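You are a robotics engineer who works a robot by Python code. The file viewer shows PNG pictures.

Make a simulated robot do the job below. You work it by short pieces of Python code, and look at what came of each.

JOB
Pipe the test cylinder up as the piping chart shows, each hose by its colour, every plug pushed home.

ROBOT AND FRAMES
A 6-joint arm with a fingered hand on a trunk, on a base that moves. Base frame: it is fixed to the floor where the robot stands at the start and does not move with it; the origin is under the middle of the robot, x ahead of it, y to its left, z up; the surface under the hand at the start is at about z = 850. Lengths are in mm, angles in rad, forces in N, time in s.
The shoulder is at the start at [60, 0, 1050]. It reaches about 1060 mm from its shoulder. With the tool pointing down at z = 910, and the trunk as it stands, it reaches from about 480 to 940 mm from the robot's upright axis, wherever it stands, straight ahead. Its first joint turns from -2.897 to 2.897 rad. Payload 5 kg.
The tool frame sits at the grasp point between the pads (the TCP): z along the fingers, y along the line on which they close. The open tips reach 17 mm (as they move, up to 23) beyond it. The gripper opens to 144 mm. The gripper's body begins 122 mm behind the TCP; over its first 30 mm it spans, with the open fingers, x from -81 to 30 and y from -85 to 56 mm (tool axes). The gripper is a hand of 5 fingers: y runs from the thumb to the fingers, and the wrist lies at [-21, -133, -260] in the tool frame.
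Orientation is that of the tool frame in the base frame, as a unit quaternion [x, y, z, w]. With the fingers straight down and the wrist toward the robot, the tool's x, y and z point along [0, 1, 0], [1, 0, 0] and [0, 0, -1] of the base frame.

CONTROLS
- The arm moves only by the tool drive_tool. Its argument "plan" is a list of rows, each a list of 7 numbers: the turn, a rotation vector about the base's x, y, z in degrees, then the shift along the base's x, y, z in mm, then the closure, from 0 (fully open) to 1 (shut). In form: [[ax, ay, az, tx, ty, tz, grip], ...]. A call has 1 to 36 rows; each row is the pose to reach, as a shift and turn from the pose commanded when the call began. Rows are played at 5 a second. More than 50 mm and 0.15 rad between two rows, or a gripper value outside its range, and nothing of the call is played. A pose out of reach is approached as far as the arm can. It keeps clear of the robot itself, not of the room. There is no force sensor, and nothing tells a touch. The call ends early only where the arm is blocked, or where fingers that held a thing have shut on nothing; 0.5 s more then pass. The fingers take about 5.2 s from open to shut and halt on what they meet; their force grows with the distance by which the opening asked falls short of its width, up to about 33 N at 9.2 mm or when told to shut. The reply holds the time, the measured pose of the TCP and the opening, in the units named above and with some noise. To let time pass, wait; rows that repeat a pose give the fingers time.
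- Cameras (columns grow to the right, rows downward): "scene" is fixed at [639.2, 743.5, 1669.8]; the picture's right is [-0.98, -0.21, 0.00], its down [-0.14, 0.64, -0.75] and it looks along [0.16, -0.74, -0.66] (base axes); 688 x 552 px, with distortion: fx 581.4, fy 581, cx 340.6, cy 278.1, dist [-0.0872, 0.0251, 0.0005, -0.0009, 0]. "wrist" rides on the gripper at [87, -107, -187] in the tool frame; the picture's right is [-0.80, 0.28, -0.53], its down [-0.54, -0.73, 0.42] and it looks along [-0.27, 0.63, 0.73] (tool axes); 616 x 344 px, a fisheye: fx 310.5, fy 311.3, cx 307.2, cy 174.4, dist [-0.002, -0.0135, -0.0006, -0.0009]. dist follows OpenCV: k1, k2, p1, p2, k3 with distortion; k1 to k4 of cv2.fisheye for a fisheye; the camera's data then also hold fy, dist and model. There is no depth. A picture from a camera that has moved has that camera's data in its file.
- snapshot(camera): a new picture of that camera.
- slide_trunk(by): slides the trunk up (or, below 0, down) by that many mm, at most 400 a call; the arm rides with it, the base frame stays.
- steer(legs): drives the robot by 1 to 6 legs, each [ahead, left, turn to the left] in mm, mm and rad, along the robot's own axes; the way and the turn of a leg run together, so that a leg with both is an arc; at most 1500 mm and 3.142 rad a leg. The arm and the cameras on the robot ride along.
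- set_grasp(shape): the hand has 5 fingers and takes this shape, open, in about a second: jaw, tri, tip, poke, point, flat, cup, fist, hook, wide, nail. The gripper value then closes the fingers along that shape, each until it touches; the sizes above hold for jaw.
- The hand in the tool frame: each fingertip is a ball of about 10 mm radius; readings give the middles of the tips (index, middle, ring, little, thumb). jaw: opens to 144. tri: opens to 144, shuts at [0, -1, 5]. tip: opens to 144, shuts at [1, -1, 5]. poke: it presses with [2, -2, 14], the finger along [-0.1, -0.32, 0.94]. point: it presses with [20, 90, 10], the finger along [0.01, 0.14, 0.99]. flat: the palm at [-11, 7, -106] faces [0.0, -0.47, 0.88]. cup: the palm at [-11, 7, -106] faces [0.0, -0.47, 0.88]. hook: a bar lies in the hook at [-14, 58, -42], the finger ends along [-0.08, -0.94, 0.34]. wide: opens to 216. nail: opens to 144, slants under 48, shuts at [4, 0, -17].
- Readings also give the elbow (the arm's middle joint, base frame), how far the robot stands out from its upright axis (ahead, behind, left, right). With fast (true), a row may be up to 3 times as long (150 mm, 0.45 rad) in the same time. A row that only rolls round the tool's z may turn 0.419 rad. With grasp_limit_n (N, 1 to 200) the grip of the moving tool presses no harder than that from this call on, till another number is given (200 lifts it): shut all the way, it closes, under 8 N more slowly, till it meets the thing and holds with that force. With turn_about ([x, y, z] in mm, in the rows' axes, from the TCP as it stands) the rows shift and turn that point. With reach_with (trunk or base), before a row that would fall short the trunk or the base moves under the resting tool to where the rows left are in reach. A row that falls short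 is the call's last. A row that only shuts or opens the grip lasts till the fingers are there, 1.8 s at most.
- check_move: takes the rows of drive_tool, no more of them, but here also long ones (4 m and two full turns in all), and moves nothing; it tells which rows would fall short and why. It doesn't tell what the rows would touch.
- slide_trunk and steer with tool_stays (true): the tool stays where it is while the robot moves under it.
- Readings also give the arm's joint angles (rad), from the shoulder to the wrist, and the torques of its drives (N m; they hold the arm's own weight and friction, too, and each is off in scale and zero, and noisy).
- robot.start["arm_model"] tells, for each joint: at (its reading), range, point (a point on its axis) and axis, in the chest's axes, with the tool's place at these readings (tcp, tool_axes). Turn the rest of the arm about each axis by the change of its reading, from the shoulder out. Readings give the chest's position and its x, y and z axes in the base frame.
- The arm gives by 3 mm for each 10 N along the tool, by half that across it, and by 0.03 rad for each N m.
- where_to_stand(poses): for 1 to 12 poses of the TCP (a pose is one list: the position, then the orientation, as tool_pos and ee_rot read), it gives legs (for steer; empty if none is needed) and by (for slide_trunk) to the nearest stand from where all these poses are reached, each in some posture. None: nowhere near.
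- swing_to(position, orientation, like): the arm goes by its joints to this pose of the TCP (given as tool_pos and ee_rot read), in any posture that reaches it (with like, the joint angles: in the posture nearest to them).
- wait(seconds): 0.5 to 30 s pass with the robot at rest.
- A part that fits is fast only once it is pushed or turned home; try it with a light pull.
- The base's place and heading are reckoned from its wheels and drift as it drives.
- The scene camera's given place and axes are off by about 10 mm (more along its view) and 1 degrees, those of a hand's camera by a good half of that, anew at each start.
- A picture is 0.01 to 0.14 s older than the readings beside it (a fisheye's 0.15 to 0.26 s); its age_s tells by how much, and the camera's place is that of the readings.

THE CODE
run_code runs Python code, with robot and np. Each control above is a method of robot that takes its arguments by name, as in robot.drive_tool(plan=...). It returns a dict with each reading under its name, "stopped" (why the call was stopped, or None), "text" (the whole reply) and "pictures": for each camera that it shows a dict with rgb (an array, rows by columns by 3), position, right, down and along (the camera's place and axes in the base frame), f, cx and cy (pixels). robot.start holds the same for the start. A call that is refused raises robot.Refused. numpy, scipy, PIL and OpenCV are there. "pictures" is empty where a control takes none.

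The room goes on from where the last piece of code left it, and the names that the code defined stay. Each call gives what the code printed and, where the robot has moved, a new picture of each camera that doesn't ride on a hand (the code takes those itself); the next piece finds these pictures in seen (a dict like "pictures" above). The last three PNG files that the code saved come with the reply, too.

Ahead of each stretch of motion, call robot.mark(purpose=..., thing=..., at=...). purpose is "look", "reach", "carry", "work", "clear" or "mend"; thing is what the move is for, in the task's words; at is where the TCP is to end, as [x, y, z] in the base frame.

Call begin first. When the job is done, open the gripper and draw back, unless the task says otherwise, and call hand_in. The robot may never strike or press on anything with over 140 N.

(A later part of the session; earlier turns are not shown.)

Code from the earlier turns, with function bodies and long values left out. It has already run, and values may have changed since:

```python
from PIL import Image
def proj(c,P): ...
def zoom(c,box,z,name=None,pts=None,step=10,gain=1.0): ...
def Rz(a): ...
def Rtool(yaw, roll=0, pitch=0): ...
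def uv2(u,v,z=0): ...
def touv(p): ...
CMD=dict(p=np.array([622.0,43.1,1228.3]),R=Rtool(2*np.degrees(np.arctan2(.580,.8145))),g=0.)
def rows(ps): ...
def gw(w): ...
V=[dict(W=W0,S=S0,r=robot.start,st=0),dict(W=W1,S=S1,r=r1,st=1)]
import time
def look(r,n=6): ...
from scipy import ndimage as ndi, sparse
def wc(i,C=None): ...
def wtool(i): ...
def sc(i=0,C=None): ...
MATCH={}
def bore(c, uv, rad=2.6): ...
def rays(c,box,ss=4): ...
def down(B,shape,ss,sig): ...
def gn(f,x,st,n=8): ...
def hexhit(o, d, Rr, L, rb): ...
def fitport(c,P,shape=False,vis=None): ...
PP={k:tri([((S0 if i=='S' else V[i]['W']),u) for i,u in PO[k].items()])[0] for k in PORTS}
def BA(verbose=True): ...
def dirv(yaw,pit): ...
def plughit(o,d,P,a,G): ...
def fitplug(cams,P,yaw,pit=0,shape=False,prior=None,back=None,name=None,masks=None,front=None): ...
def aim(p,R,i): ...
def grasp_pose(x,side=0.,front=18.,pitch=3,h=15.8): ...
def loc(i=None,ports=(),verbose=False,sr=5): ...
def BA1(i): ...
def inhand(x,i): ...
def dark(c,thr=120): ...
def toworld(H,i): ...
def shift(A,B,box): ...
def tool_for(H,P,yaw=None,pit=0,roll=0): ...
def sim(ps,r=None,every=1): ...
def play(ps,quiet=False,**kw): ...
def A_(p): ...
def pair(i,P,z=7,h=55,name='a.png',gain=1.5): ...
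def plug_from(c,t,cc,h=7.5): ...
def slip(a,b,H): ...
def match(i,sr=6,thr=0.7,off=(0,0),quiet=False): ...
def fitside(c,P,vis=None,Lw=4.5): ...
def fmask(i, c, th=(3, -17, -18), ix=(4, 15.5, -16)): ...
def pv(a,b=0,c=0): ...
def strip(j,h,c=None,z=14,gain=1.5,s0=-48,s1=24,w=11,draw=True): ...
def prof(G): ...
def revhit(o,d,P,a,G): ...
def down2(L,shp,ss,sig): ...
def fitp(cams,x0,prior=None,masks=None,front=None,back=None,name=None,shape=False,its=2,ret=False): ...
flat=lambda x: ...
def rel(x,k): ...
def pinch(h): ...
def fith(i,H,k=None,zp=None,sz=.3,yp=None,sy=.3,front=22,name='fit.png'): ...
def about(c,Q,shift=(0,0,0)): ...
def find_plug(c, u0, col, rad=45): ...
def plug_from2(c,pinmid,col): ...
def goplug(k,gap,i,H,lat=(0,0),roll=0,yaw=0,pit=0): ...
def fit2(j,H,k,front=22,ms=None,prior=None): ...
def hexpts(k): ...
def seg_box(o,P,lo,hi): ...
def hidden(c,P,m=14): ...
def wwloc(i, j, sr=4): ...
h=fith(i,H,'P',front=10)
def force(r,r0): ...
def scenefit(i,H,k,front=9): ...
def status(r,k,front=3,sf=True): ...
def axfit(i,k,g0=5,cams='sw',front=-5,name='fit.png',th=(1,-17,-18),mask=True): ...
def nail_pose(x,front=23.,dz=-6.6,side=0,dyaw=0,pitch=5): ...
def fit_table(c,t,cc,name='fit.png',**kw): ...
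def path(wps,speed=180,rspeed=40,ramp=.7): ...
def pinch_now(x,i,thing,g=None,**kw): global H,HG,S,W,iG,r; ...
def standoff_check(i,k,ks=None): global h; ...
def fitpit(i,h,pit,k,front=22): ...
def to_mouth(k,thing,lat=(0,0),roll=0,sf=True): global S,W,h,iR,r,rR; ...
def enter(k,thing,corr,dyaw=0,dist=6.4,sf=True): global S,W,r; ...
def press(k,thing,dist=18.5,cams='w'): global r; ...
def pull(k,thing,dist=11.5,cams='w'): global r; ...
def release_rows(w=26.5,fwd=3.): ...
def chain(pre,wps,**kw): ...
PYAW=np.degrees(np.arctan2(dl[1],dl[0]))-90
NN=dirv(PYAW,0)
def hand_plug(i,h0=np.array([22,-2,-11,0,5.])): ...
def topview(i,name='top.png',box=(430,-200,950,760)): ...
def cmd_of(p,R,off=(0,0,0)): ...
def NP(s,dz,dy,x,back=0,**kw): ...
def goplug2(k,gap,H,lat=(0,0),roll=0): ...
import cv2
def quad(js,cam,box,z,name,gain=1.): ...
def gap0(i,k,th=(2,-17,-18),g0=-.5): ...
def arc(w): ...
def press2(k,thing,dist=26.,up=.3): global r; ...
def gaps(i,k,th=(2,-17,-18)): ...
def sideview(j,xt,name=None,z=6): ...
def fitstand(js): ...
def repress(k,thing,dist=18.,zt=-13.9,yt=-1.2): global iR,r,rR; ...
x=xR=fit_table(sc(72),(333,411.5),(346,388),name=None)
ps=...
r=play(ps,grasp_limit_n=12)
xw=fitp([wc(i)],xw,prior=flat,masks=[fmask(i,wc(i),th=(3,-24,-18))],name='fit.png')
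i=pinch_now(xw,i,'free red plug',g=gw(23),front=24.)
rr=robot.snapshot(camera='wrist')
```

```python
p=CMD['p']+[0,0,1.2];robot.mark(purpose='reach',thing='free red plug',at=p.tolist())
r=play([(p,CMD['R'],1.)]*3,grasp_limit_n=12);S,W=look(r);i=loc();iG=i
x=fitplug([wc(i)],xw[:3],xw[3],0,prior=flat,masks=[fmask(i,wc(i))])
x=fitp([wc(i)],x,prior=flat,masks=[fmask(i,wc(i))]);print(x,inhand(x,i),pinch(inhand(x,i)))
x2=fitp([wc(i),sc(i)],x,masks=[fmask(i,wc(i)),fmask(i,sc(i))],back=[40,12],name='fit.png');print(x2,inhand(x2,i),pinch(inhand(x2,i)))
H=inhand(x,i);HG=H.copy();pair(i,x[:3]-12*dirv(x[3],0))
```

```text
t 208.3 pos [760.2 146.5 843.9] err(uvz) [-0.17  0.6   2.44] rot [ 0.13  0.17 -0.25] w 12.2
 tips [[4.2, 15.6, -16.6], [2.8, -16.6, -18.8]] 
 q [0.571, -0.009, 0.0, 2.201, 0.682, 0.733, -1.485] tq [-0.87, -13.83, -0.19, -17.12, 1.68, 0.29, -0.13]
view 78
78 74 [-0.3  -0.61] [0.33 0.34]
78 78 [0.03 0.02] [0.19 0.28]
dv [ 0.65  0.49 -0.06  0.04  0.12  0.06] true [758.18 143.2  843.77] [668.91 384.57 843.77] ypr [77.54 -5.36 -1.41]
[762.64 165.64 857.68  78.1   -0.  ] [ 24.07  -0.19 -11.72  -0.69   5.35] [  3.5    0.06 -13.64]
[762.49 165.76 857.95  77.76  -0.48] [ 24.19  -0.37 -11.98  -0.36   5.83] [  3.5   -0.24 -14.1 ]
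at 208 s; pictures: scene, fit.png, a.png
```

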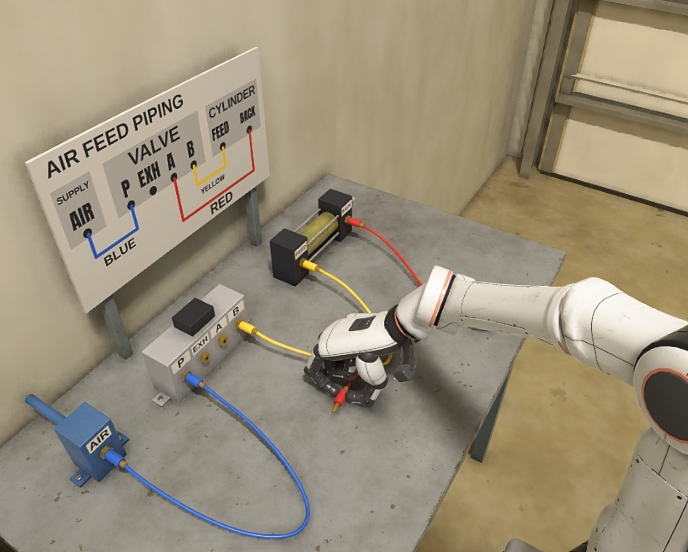

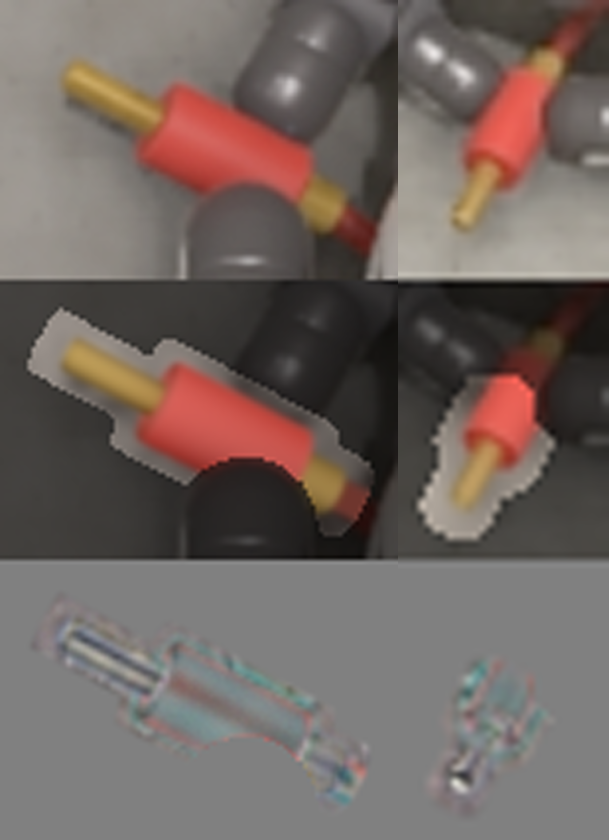

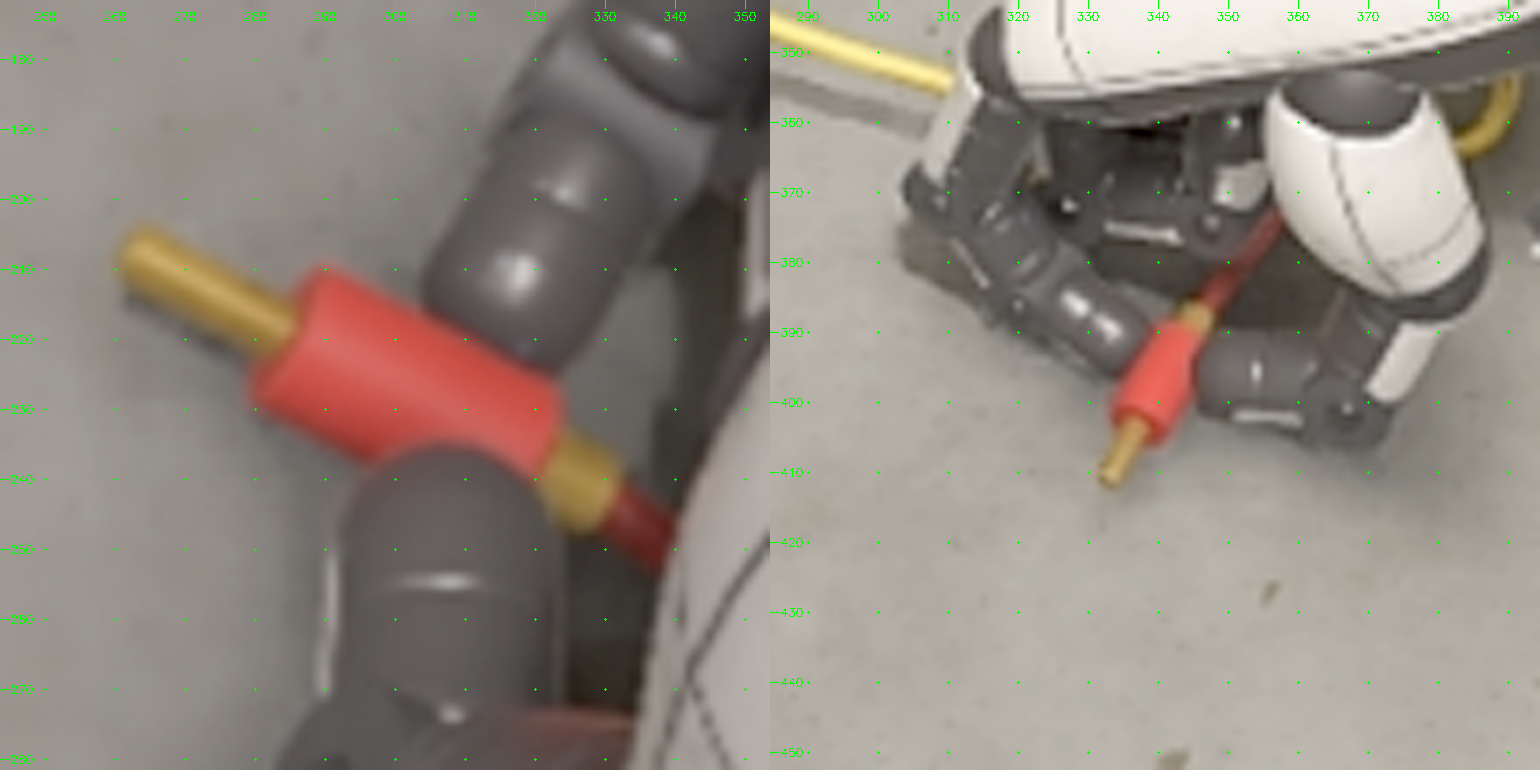

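```python
HG=H=H+[0,-.3,-.3,0,0];Hx=H+[0,-.6,0,0,-.4];RO=-17
p,R=goplug2('A',60,Hx,roll=RO)
ps=[(CMD['p'],CMD['R'],1.)]*2+path([(CMD['p']+[0,0,14],CMD['R'],1.,30),(uv2(672,415,880),Rtool(58,-4,5),1.),(uv2(705,436,892),Rtool(25,-10,5),1.),(uv2(760,432,892),Rtool(-5,-15,5),1.),(p,R,1.)],speed=110,rspeed=33)
print(len(ps));sim(ps,every=4);t_=robot.check_move(plan=rows(ps))['text'];print(t_)
if t_.startswith('every'):
    robot.mark(purpose='carry',thing='red plug to port A',at=p.tolist())
    r=play(ps);S,W=look(r);i=loc();standoff_check(i,'A',['A','EXH'])
```

```text
24
0 [670. 388. 841.] [ 0.57 -0.    0.    2.21  0.7   0.73 -1.5 ] 0.0 0.02
4 [670. 388. 850.] [ 0.57 -0.02  0.    2.2   0.67  0.75 -1.48] 0.0 0.02
8 [672. 415. 880.] [ 0.4  -0.21  0.    2.32  0.41  0.44 -0.69] 0.0 0.33
12 [694. 431. 891.] [ 0.11 -0.22  0.    2.34 -0.99  0.49  1.14] 0.0 0.34
16 [729. 437. 892.] [-0.11 -0.    0.    2.15 -1.37  1.03  1.63] 0.0 0.13
20 [790. 427. 889.] [-0.16  0.35  0.    1.74 -1.44  1.51  1.67] 0.0 0.12
23 [813. 422. 885.] [-0.15  0.46  0.    1.59 -1.46  1.62  1.64] 0.0 0.01
every row is in reach
fingertips at the last pose, as now bent (base frame): [[905.0, 122.0, 907.0], [897.0, 163.0, 964.0], [876.0, 178.0, 970.0], [861.0, 186.0, 975.0], [915.0, 151.0, 900.0]]
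t 213.7 pos [905.6 131.7 887.4] err(uvz) [-0.6   0.16  2.17] rot [0.09 0.08 0.06] w 11.6
 tips [[4.2, 15.6, -16.6], [2.8, -16.6, -18.8]] 
 q [-0.152, 0.457, 0.0, 1.597, -1.456, 1.621, 1.637] tq [-0.92, -23.46, -0.61, -16.29, -3.33, -0.26, -0.15]
view 79
79 18 [-0.99 -1.89] [0.58 0.51]
79 16 [-0.04 -0.09] [0.42 0.41]
dv [ 0.53  0.51 -0.78  0.02  0.02 -0.03] true [903.93 128.29 886.46] [811.46 418.42 886.46] ypr [-19.16  -4.75 -16.96]
79 in hand [ 24.52  -1.83 -12.65  -3.95   2.99] pinch [  3.5   -0.37 -13.75]
A tip [-41.38   1.61   0.16] front [-59.04   0.53  -0.07] yaw 3.5 pitch 0.7
hex A [208.94 174.39] offset [ 0.14 -1.42  1.56] 1.7
hex EXH [177.96 225.45] offset [ 0.41 -0.22  0.2 ] 1.6
at 216 s; pictures: scene, b.png, c.png, a.png
```

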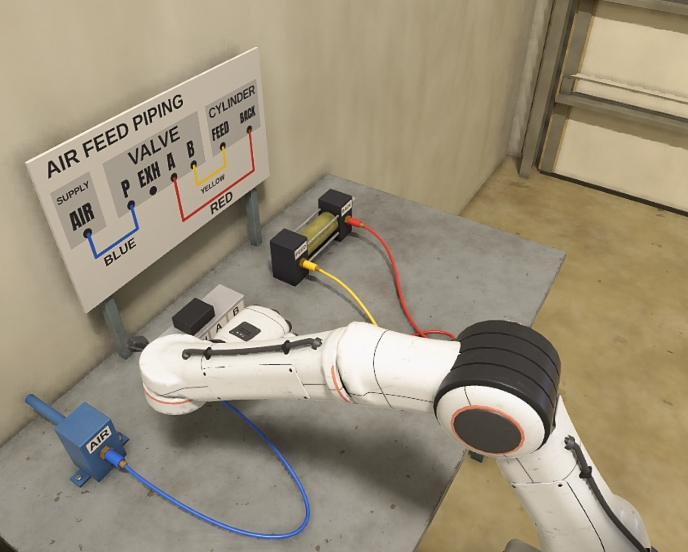

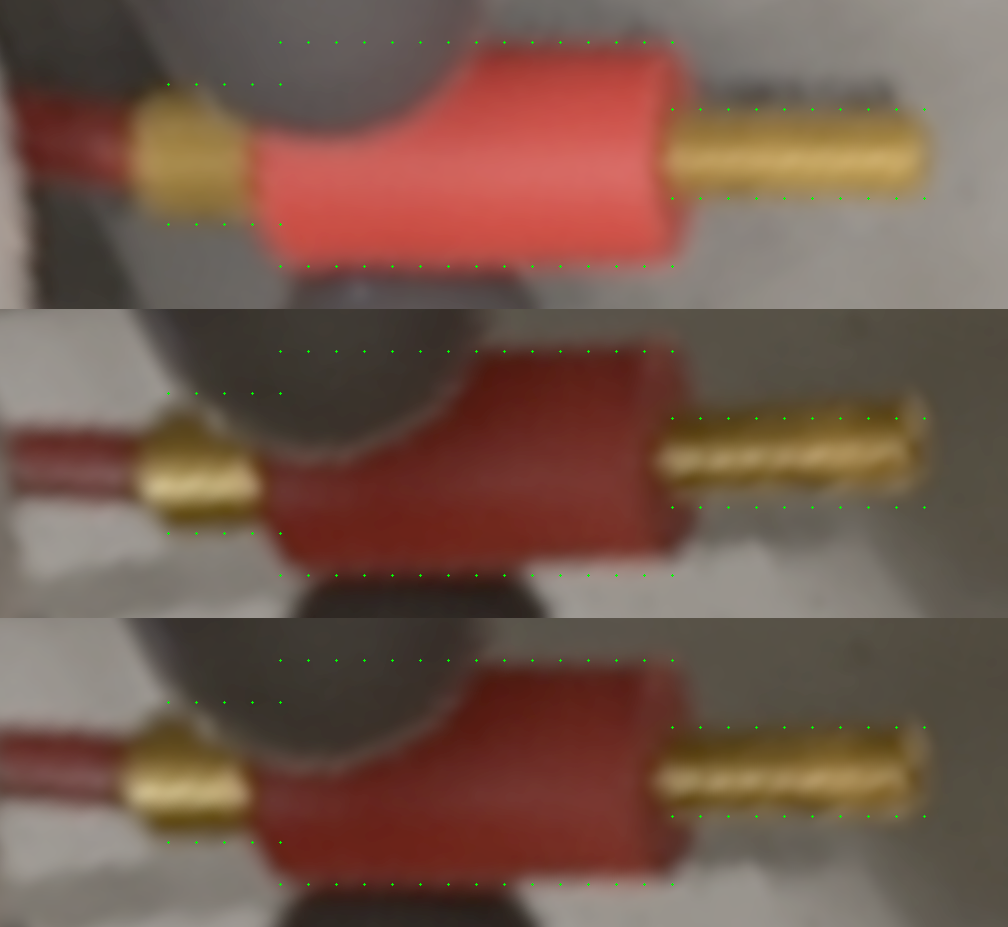

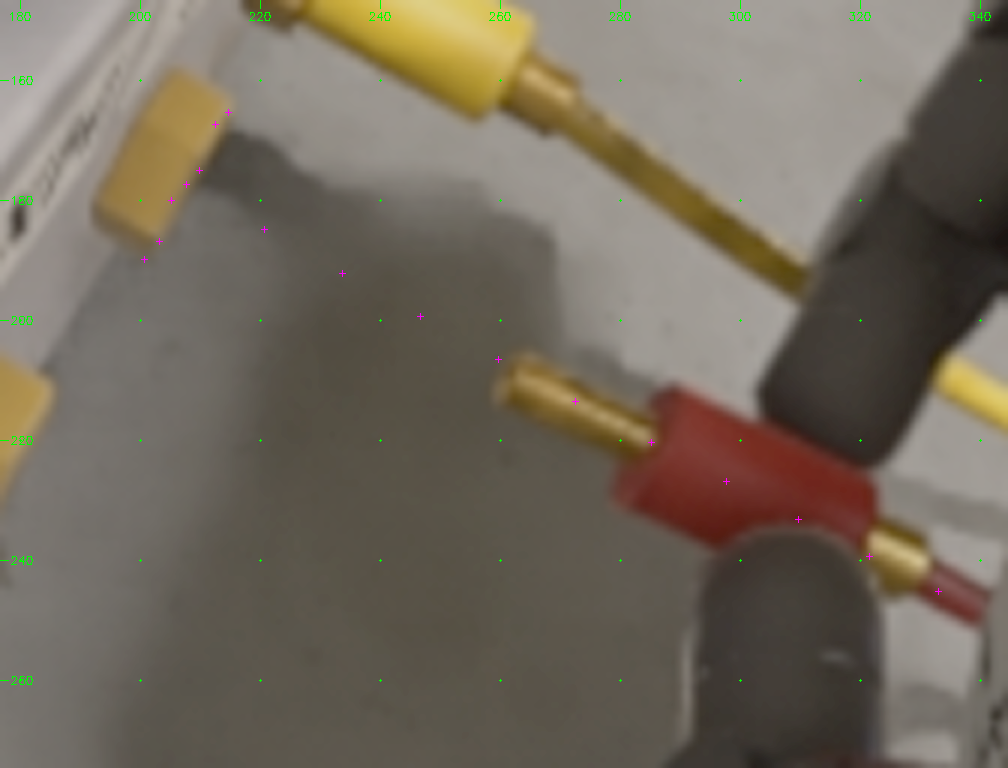

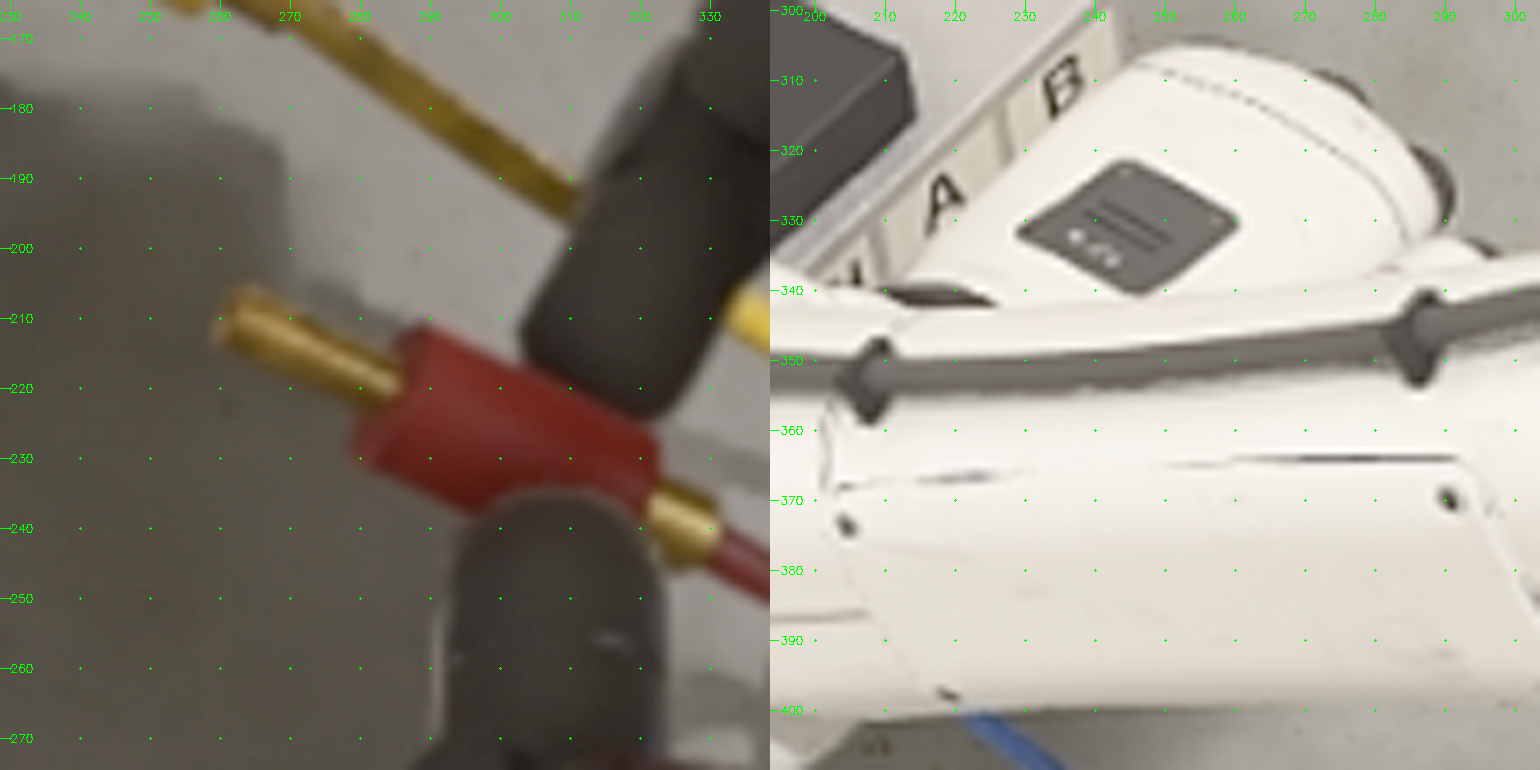

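```python
c=wc(i);Q=Rz(PYAW).T
for k_ in ('P','B'):
    x0=np.r_[PP[k_],PYAW,0];d=PP[k_]-c['position'];d/=np.linalg.norm(d);e1=np.cross(d,NN);e1/=np.linalg.norm(e1);e2=np.cross(NN,e1)
    xx=fitp([c],x0,prior=lambda x:[(x[:3]-PP[k_])@e2/.05,dirv(x[3],x[4])@e2/.002],front=[-2],name=None);rel(xx,k_);print(Q@e1,Q@e2,[(xx[:3]-s*dirv(xx[3],xx[4])-PP[k_])@e1 for s in (0,14,28)])
zoom(V[i]['W'],(120,115,290,320),7,'a.png',pts=np.vstack([proj(c,hexpts(k_)) for k_ in ('P','EXH','A','B')]),gain=1.4,step=20)
zoom(V[i]['W'],(0,0,616,344),2.4,'b.png',pts=np.array([o[1] for o in MATCH[i]]),gain=1.3,step=1000);
```

```text
P tip [17.47 -0.72  0.3 ] front [-0.23 -0.51  0.14] yaw -0.7 pitch 0.5
[-0.   -0.93  0.37] [-0.   -0.37 -0.93] [np.float64(0.524124474286582), np.float64(0.32323138636960863), np.float64(0.12233829845259866)]
B tip [17.61 -0.92  1.29] front [-0.09 -0.7   0.92] yaw -0.7 pitch 1.2
[ 0.   -0.58  0.81] [-0.   -0.81 -0.58] [np.float64(1.1590112972824174), np.float64(0.8237209660429007), np.float64(0.48843063480346216)]
at 216 s; pictures: a.png, b.png
```

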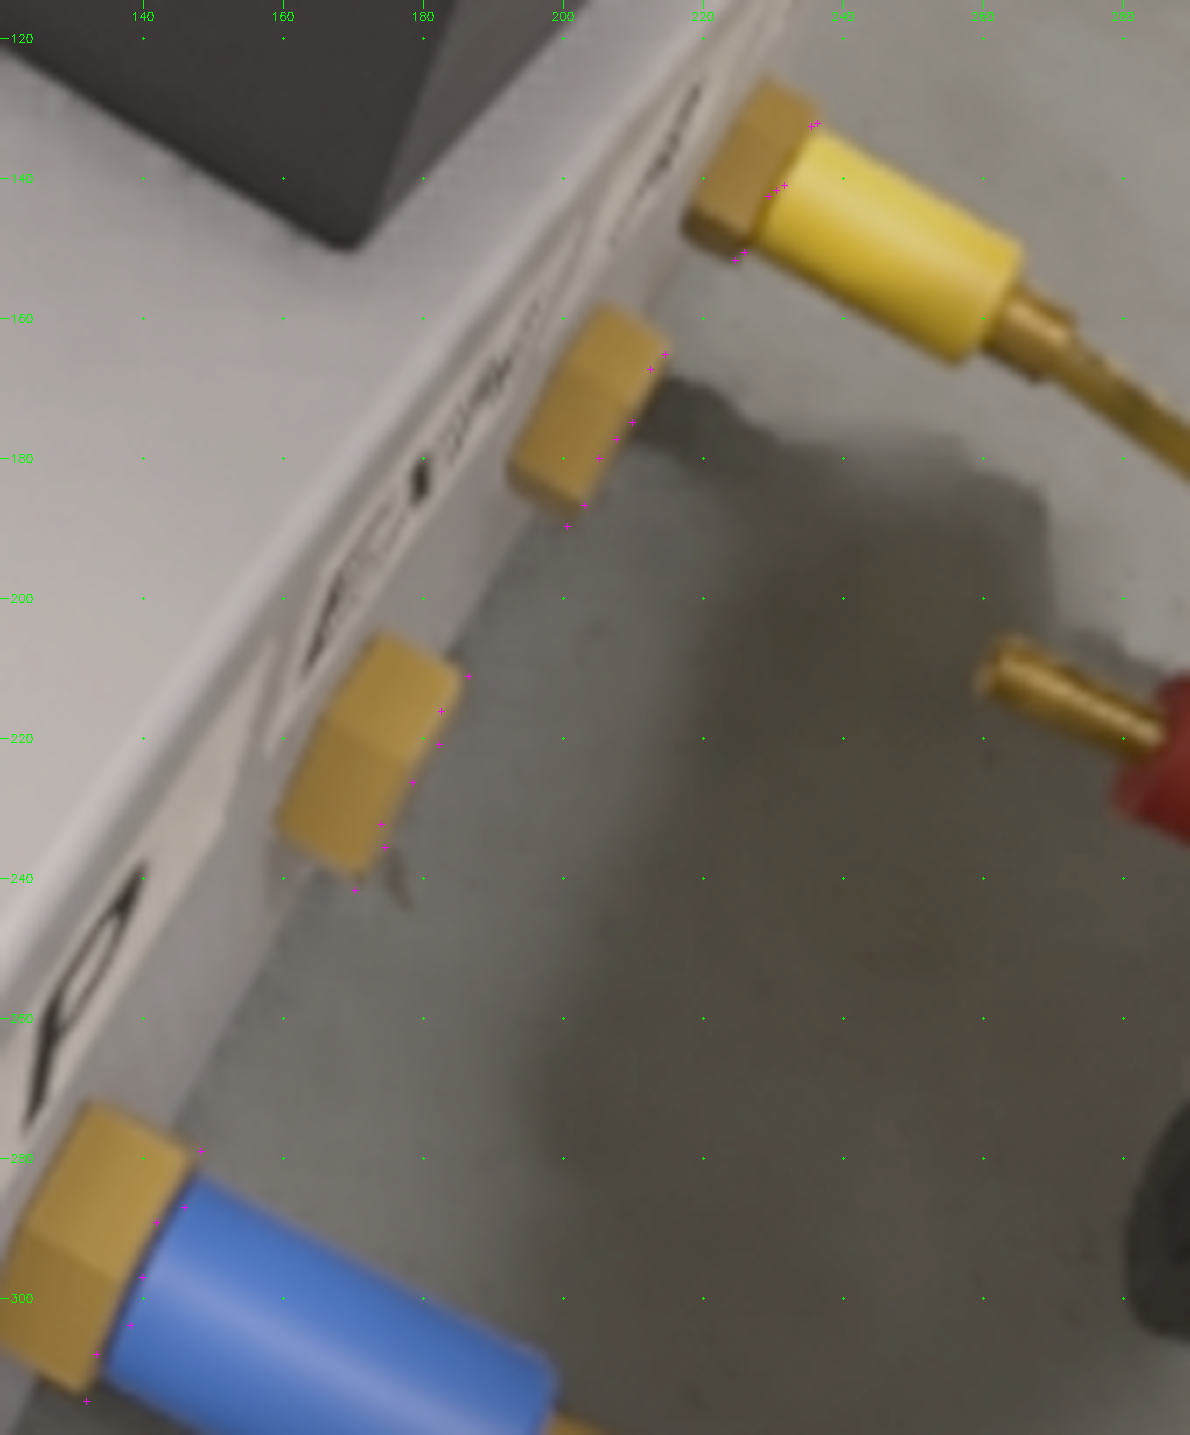

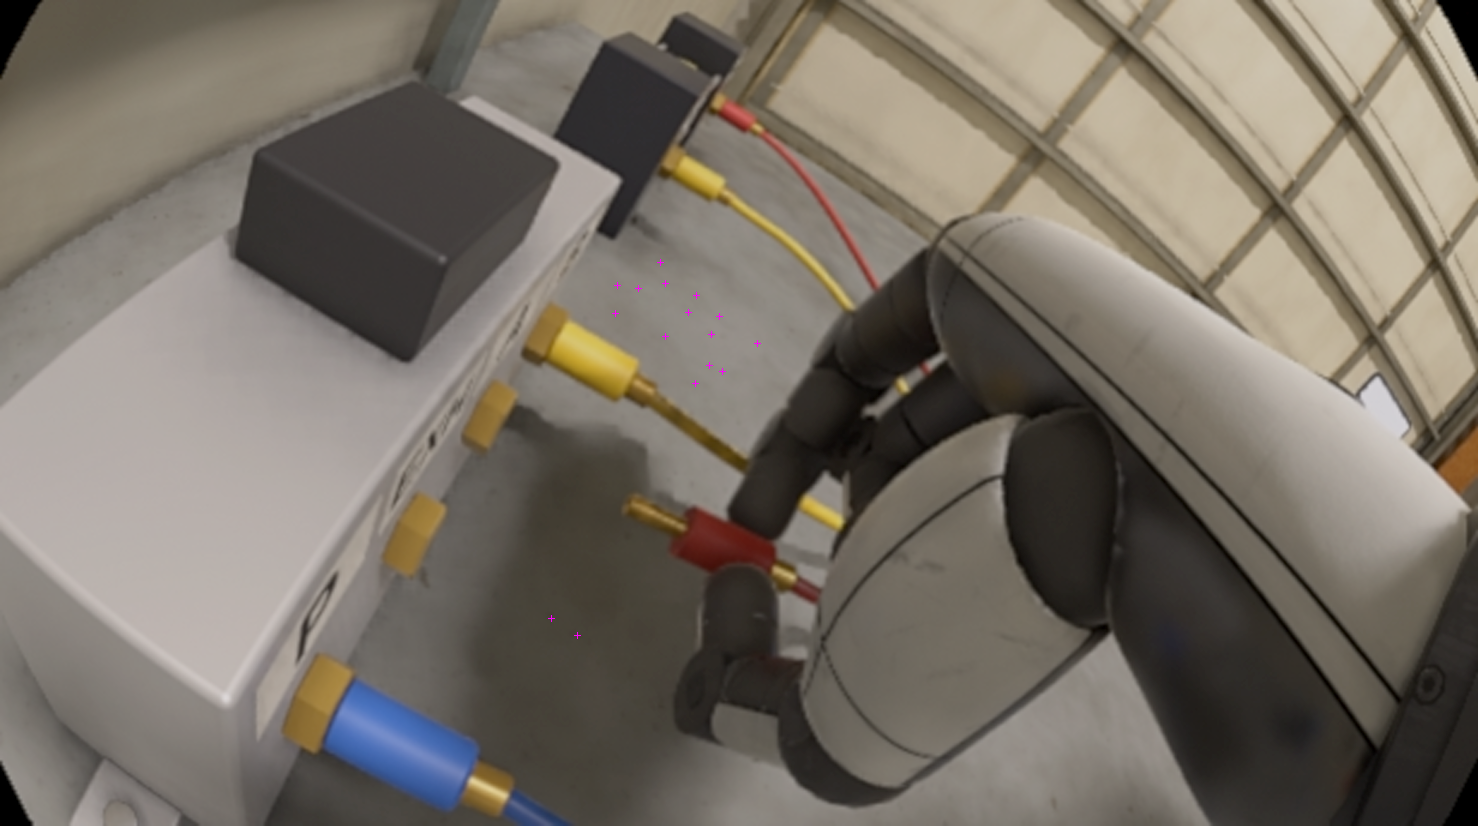

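```python
def prof(c,P,e1,half=15,ax=None,w=(-1.5,-.75,0,.75,1.5)):
    ax=NN if ax is None else ax
    t=np.arange(-half,half+.01,.1);out=0
    for s in w:
        U=proj(c,P+s*ax+t[:,None]*e1);out=out+np.array([ndi.map_coordinates(c['rgb'][...,n].astype(float),[U[:,1],U[:,0]],order=3) for n in range(3)]).T
    return t,out/len(w)
def edges(t,y,r0,m=2.6):
    o=[]
    for sg in (-1,1):
        e=sg*r0
        for it in range(3):
            k=np.abs(t-e)<m;gr=-sg*np.gradient(y,t)[k];gr=np.maximum(gr-.3*gr.max(),0);e=(t[k]*gr).sum()/gr.sum()
        o.append(e)
    return np.array(o)
img=np.full((1000,1210,3),255,np.uint8);HX={}
for n,k_ in enumerate(('P','EXH','A','B')):
    d=PP[k_]-c['position'];d/=np.linalg.norm(d);e1=np.cross(d,NN);e1/=np.linalg.norm(e1)
    t,Y=prof(c,PP[k_]+NN*4.3,e1);ch=(Y[:,0]-Y[:,2]);chn=ch/Y.sum(1)*300
    print(k_,'chroma',edges(t,ch,9.4),'norm',edges(t,chn,9.4),edges(t,chn,9.4).mean().round(2),'blue',edges(t,-Y[:,2],9.4),edges(t,-Y[:,2],9.4).mean().round(2),Q@e1,touv(PP[k_]))
    for y,col in ((Y[:,0],(255,0,0)),(Y[:,1],(0,160,0)),(Y[:,2],(0,0,255)),(chn,(0,0,0))):
        cv2.polylines(img,[np.c_[(t+15)*40,250*n+240-y*1.2].astype(np.int32)],False,col,1)
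for s in range(-15,16): cv2.line(img,((s+15)*40,0),((s+15)*40,1000),(225,225,225) if s%5 else (150,150,150),1)
Image.fromarray(img).save('a.png')
```

```text
P chroma [-9.41  9.34] norm [-9.48  9.41] -0.03 blue [-9.43  9.59] 0.08 [-0.   -0.93  0.37] [894.48 518.04 899.74]
EXH chroma [-8.92  9.55] norm [-8.89  9.46] 0.29 blue [-8.76  9.46] 0.35 [-0.   -0.8   0.59] [894.11 469.74 900.31]
A chroma [-7.38 10.73] norm [-8.56 10.59] 1.01 blue [-9.19 10.5 ] 0.65 [-0.   -0.68  0.73] [893.96 422.78 900.08]
B chroma [-6.46 10.54] norm [-9.18 10.35] 0.59 blue [-9.91 10.47] 0.28 [ 0.   -0.58  0.81] [893.62 374.61 900.03]
at 216 s; pictures: a.png
```

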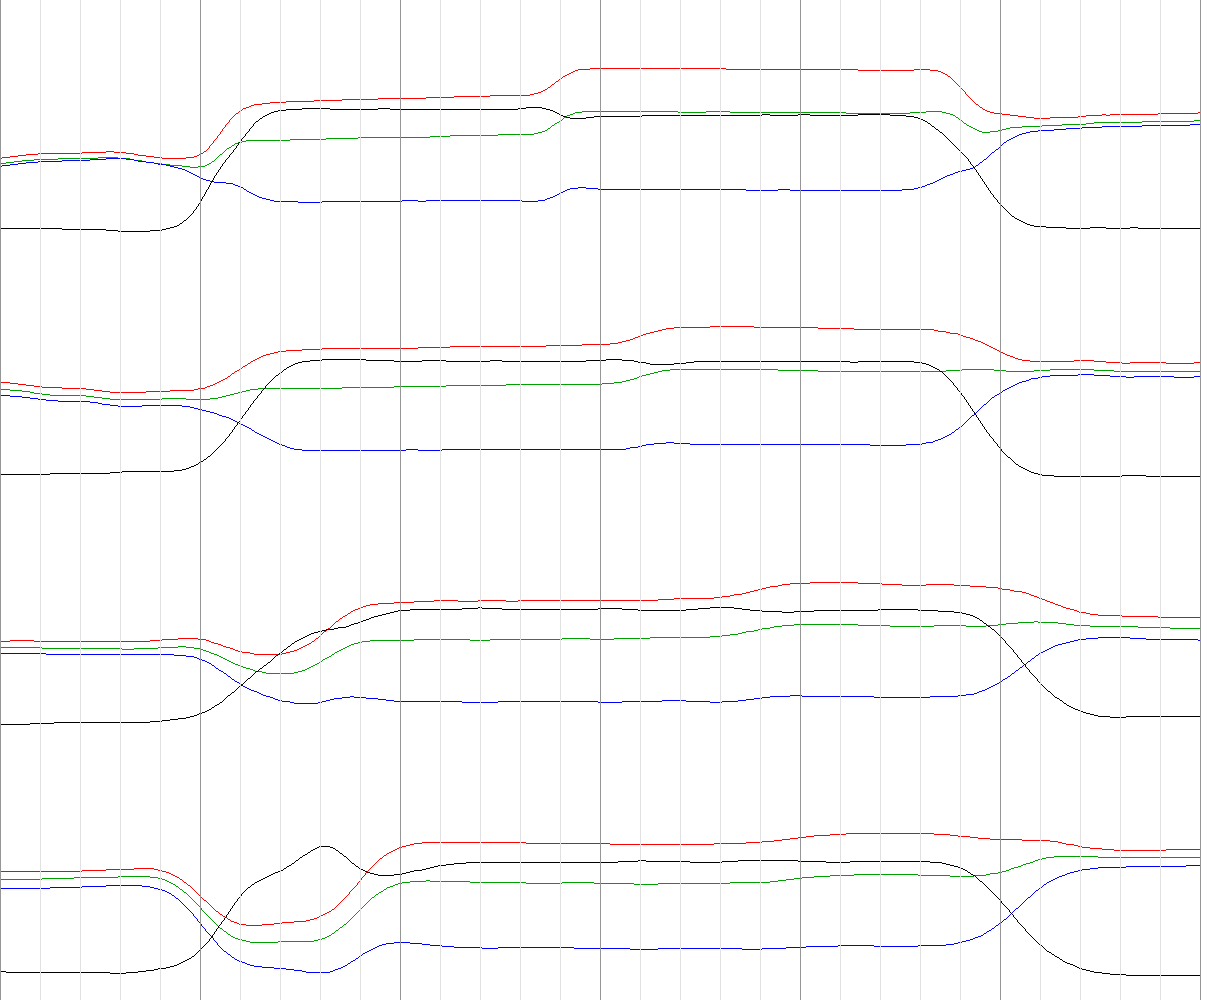

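```python
PP['A']=uv2(893.95,421.85,900.2)
def freefit(j,h0,zp,yp=None,front=22):
    hh=fitp([wtool(j)],h0,prior=lambda x:[(pinch(x)[2]-zp)/.05],front=[front],masks=[fmask(j,wc(j))],its=3);return hh
def e12(hh): return np.round([.85*hh[3]-.52*hh[4],.52*hh[3]+.85*hh[4]],2)
for j,h0 in ((47,[25.3,-1.4,-13.45,1,2]),(48,[25.3,-1.4,-13.45,2.25,1.5]),(49,[25.3,-1.4,-13.45,2.25,1.5]),(63,[24.3,-1.87,-12.5,-2.2,4.8]),(64,[24.24,-2.58,-12.57,-2.3,4.3]),(78,HG),(79,h)):
    for dp in (-1.5,1.5):
        h0_=np.array(h0,float);h0_=h0_+[0,dp*.6*.36,dp*.36,dp*.6,dp];hh=freefit(j,h0_,-14.);print(j,hh,pinch(hh),e12(hh))
for j in (48,49,64):
    h0=np.array([25.3,-1.4,-13.45,2.25,1.5]) if j<60 else np.array([24.24,-2.58,-12.57,-2.3,4.3])
    xx=fitp([wc(j),sc(j)],toworld(h0,j),masks=[fmask(j,wc(j)),fmask(j,sc(j))]);print('stereo',j,inhand(xx,j),pinch(inhand(xx,j)))
hA=fitpit(79,h,3.8,'A')
Image.fromarray(np.vstack([strip(48,np.array([25.31,-1.41,-13.45,2.25,1.49])),strip(79,hA),strip(64,np.array([24.24,-2.58,-12.57,-2.3,4.3]))])).save('b.png')
```

```text
Traceback (most recent call last):
  File "code42", line 54, in fitp
    x,r=gn(f,x,[.15,.15,.15,.5,.5]+([.1,.2,.1,.2,.15,.2,.15] if shape else []),10)
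        ~~^^^^^^^^^^^^^^^^^^^^^^^^^^^^^^^^^^^^^^^^^^^^^^^^^^^^^^^^^^^^^^^^^^^^^^^^
  File "code14", line 13, in gn
    x=np.array(x,float);st=np.array(st,float);lam=1e-3;r=f(x)
                                                         ~^^^
  File "code42", line 38, in f
    lab,t,s=revhit(c['position'],d,x[:3],a,G);pin=(lab>=0)&(lab<=2);bd=(lab>=3)&(lab<=7);cl=(lab>=8)&(lab<=10);fc=(lab==3)|(lab==7);bv=(lab==4)|(lab==6)
            ~~~~~~^^^^^^^^^^^^^^^^^^^^^^^^^^^
  File "code42", line 8, in revhit
    best=np.full(len(d),1e9);lab=np.full(len(d),-1);pr=prof(G)
                                                       ~~~~^^^
TypeError: prof() missing 2 required positional arguments: 'P' and 'e1'
at 216 s; pictures: none, as the robot has not moved
```

```python
import linecache
cprof=prof
src=linecache.getlines('code42');print(''.join(src[:9]))
import ast
t_=ast.parse(''.join(src));nd=[n for n in t_.body if isinstance(n,ast.FunctionDef) and n.name=='prof']
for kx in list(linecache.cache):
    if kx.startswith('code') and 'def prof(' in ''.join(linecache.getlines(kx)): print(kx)
exec(ast.unparse(nd[0]),globals())
for j,h0 in ((47,[25.3,-1.4,-13.45,1,2]),(48,[25.3,-1.4,-13.45,2.25,1.5]),(63,[24.3,-1.87,-12.5,-2.2,4.8]),(64,[24.24,-2.58,-12.57,-2.3,4.3]),(78,HG),(79,h)):
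    for dp in (-1.5,1.5):
        h0_=np.array(h0,float);h0_=h0_+[0,dp*.6*.36,dp*.36,dp*.6,dp];hh=freefit(j,h0_,-14.);print(j,hh,pinch(hh),e12(hh))
for j in (48,64):
    h0=np.array([25.3,-1.4,-13.45,2.25,1.5]) if j<60 else np.array([24.24,-2.58,-12.57,-2.3,4.3])
    xx=fitp([wc(j),sc(j)],toworld(h0,j),masks=[fmask(j,wc(j)),fmask(j,sc(j))]);print('stereo',j,inhand(xx,j),pinch(inhand(xx,j)))
hA=fitpit(79,h,3.8,'A')
Image.fromarray(np.vstack([strip(48,np.array([25.31,-1.41,-13.45,2.25,1.49])),strip(79,hA),strip(64,np.array([24.24,-2.58,-12.57,-2.3,4.3]))])).save('b.png')
```

```text
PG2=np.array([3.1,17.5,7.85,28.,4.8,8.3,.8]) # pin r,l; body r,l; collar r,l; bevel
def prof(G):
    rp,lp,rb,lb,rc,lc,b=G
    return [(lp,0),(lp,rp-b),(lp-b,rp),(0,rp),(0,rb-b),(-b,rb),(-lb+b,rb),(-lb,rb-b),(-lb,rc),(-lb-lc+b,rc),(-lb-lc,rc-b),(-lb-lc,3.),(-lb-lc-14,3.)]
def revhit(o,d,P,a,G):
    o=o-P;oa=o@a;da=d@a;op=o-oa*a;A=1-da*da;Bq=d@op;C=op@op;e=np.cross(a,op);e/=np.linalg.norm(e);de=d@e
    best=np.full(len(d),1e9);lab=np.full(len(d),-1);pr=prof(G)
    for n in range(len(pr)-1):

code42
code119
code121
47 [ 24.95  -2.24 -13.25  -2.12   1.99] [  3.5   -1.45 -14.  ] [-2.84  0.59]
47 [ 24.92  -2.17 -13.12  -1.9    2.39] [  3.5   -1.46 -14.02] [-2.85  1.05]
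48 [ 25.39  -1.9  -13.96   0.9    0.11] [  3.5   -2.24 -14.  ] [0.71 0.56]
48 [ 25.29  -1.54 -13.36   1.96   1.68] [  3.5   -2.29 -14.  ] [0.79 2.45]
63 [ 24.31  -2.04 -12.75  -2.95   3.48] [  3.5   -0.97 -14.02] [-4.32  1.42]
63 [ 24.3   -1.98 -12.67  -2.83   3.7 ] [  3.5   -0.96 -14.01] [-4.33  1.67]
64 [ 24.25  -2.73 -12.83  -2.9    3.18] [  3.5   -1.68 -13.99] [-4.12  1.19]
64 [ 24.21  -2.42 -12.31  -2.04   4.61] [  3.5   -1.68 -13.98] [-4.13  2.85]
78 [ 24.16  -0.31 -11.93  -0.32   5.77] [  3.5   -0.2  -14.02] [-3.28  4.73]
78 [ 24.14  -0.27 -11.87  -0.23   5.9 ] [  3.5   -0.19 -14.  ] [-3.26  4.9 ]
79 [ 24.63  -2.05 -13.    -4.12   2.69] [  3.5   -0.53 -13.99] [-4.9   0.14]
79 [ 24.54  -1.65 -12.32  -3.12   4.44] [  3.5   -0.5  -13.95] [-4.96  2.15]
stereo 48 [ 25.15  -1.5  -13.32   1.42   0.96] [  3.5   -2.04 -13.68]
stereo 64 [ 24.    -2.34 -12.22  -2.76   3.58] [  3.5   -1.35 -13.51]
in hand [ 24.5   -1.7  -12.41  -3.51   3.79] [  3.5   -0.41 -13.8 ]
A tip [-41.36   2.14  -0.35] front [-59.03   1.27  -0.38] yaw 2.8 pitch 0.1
at 216 s; pictures: b.png
```

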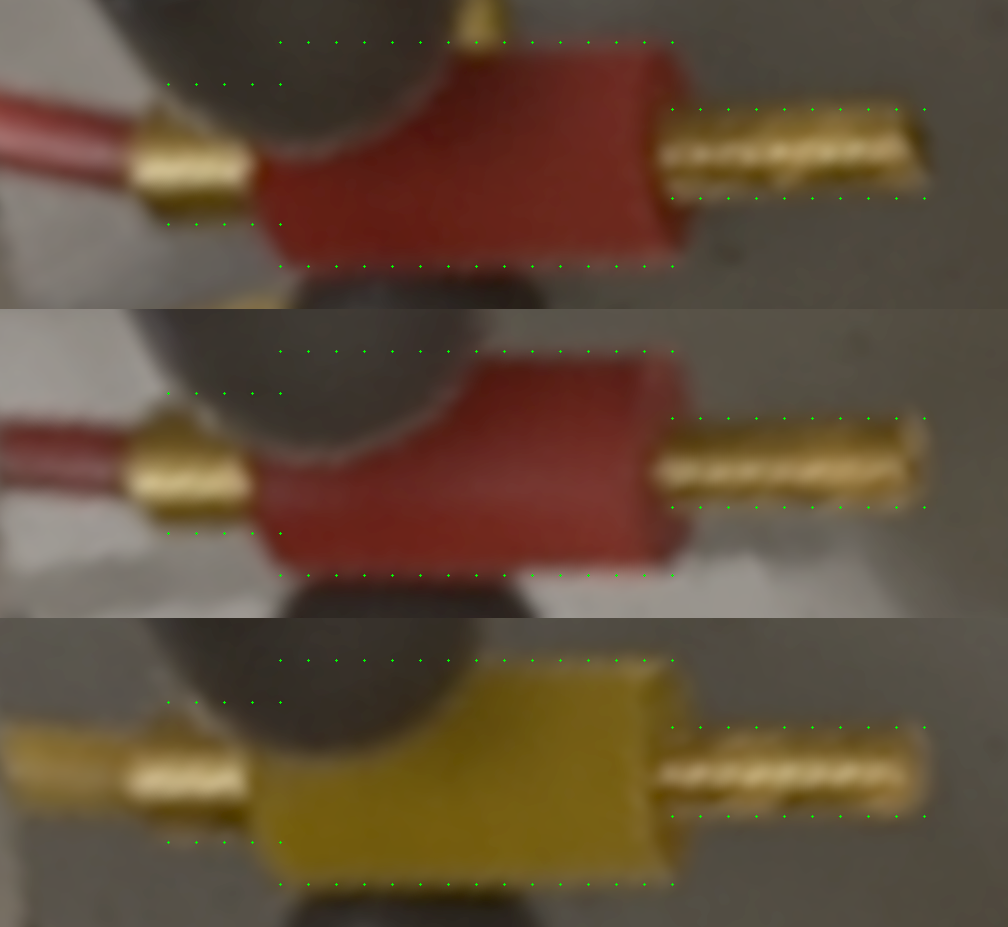

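```python
H=hA;iS=79;i=to_mouth('A','red plug to port A',roll=RO,sf=False)
c=wc(i)
for j in (79,i):
  c=wc(j)
  for k_ in ('P','B'):
    x0=np.r_[PP[k_],PYAW,0];d=PP[k_]-c['position'];d/=np.linalg.norm(d);e1=np.cross(d,NN);e1/=np.linalg.norm(e1);e2=np.cross(NN,e1)
    try:
        xx=fitp([c],x0,prior=lambda x:[(x[:3]-PP[k_])@e2/.05,dirv(x[3],x[4])@e2/.002],front=[-4],back=[22],name=None);print(j,k_,round((xx[:3]-PP[k_])@NN,2),np.round([(xx[:3]-s*dirv(xx[3],xx[4])-PP[k_])@e1 for s in (0,10,20)],2))
    except Exception as e: print(e)
zoom(V[i]['W'],(190,130,370,330),6,'c.png',pts=np.vstack([proj(c,hexpts(k_)) for k_ in ('EXH','A','B')]+[proj(c,[PP['A']-NN*s for s in range(0,60,10)])]),gain=1.5,step=20);
```

```text
t 218.3 pos [941.8 119.4 887.2] err(uvz) [-0.14  0.87  1.56] rot [ 0.03 -0.11 -0.15] w 10.6
 tips [[4.9, 15.7, -17.3], [4.3, -15.9, -16.8]] 
 q [-0.143, 0.588, 0.0, 1.391, -1.47, 1.719, 1.557] tq [-0.18, -25.12, -0.41, -16.87, -3.23, -0.59, -0.11]
view 80
80 6 [-0.33 -1.42] [0.43 0.35]
80 6 [0.07 0.09] [0.44 0.53]
dv [-0.01  0.5  -0.42  0.01 -0.01 -0.04] true [939.39 116.26 886.82] [848.9  418.72 886.82] ypr [-22.02  -4.87 -16.76]
ww few 0
px shift tip/front/collar [[2.9, -0.9, 0.99], [0.2, -1.5, 0.96], [-1.8, 0.5, 0.98]]
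A tip [-3.68  0.71  0.13] front [-21.38   0.71   0.06] yaw -0.0 pitch 0.2
in hand [ 25.52  -1.08 -12.38  -0.84   3.77] [  3.5   -0.76 -13.83]
A tip [-2.72 -0.71  0.6 ] front [-20.4    0.08   0.29] yaw -2.6 pitch 1.0
79 P -0.15 [0.42 0.36 0.3 ]
79 B 0.1 [0.74 0.82 0.9 ]
80 P -2.5 [0.66 0.39 0.12]
80 B -4.46 [0.24 0.47 0.71]
at 219 s; pictures: scene, a.png, b.png, c.png
```

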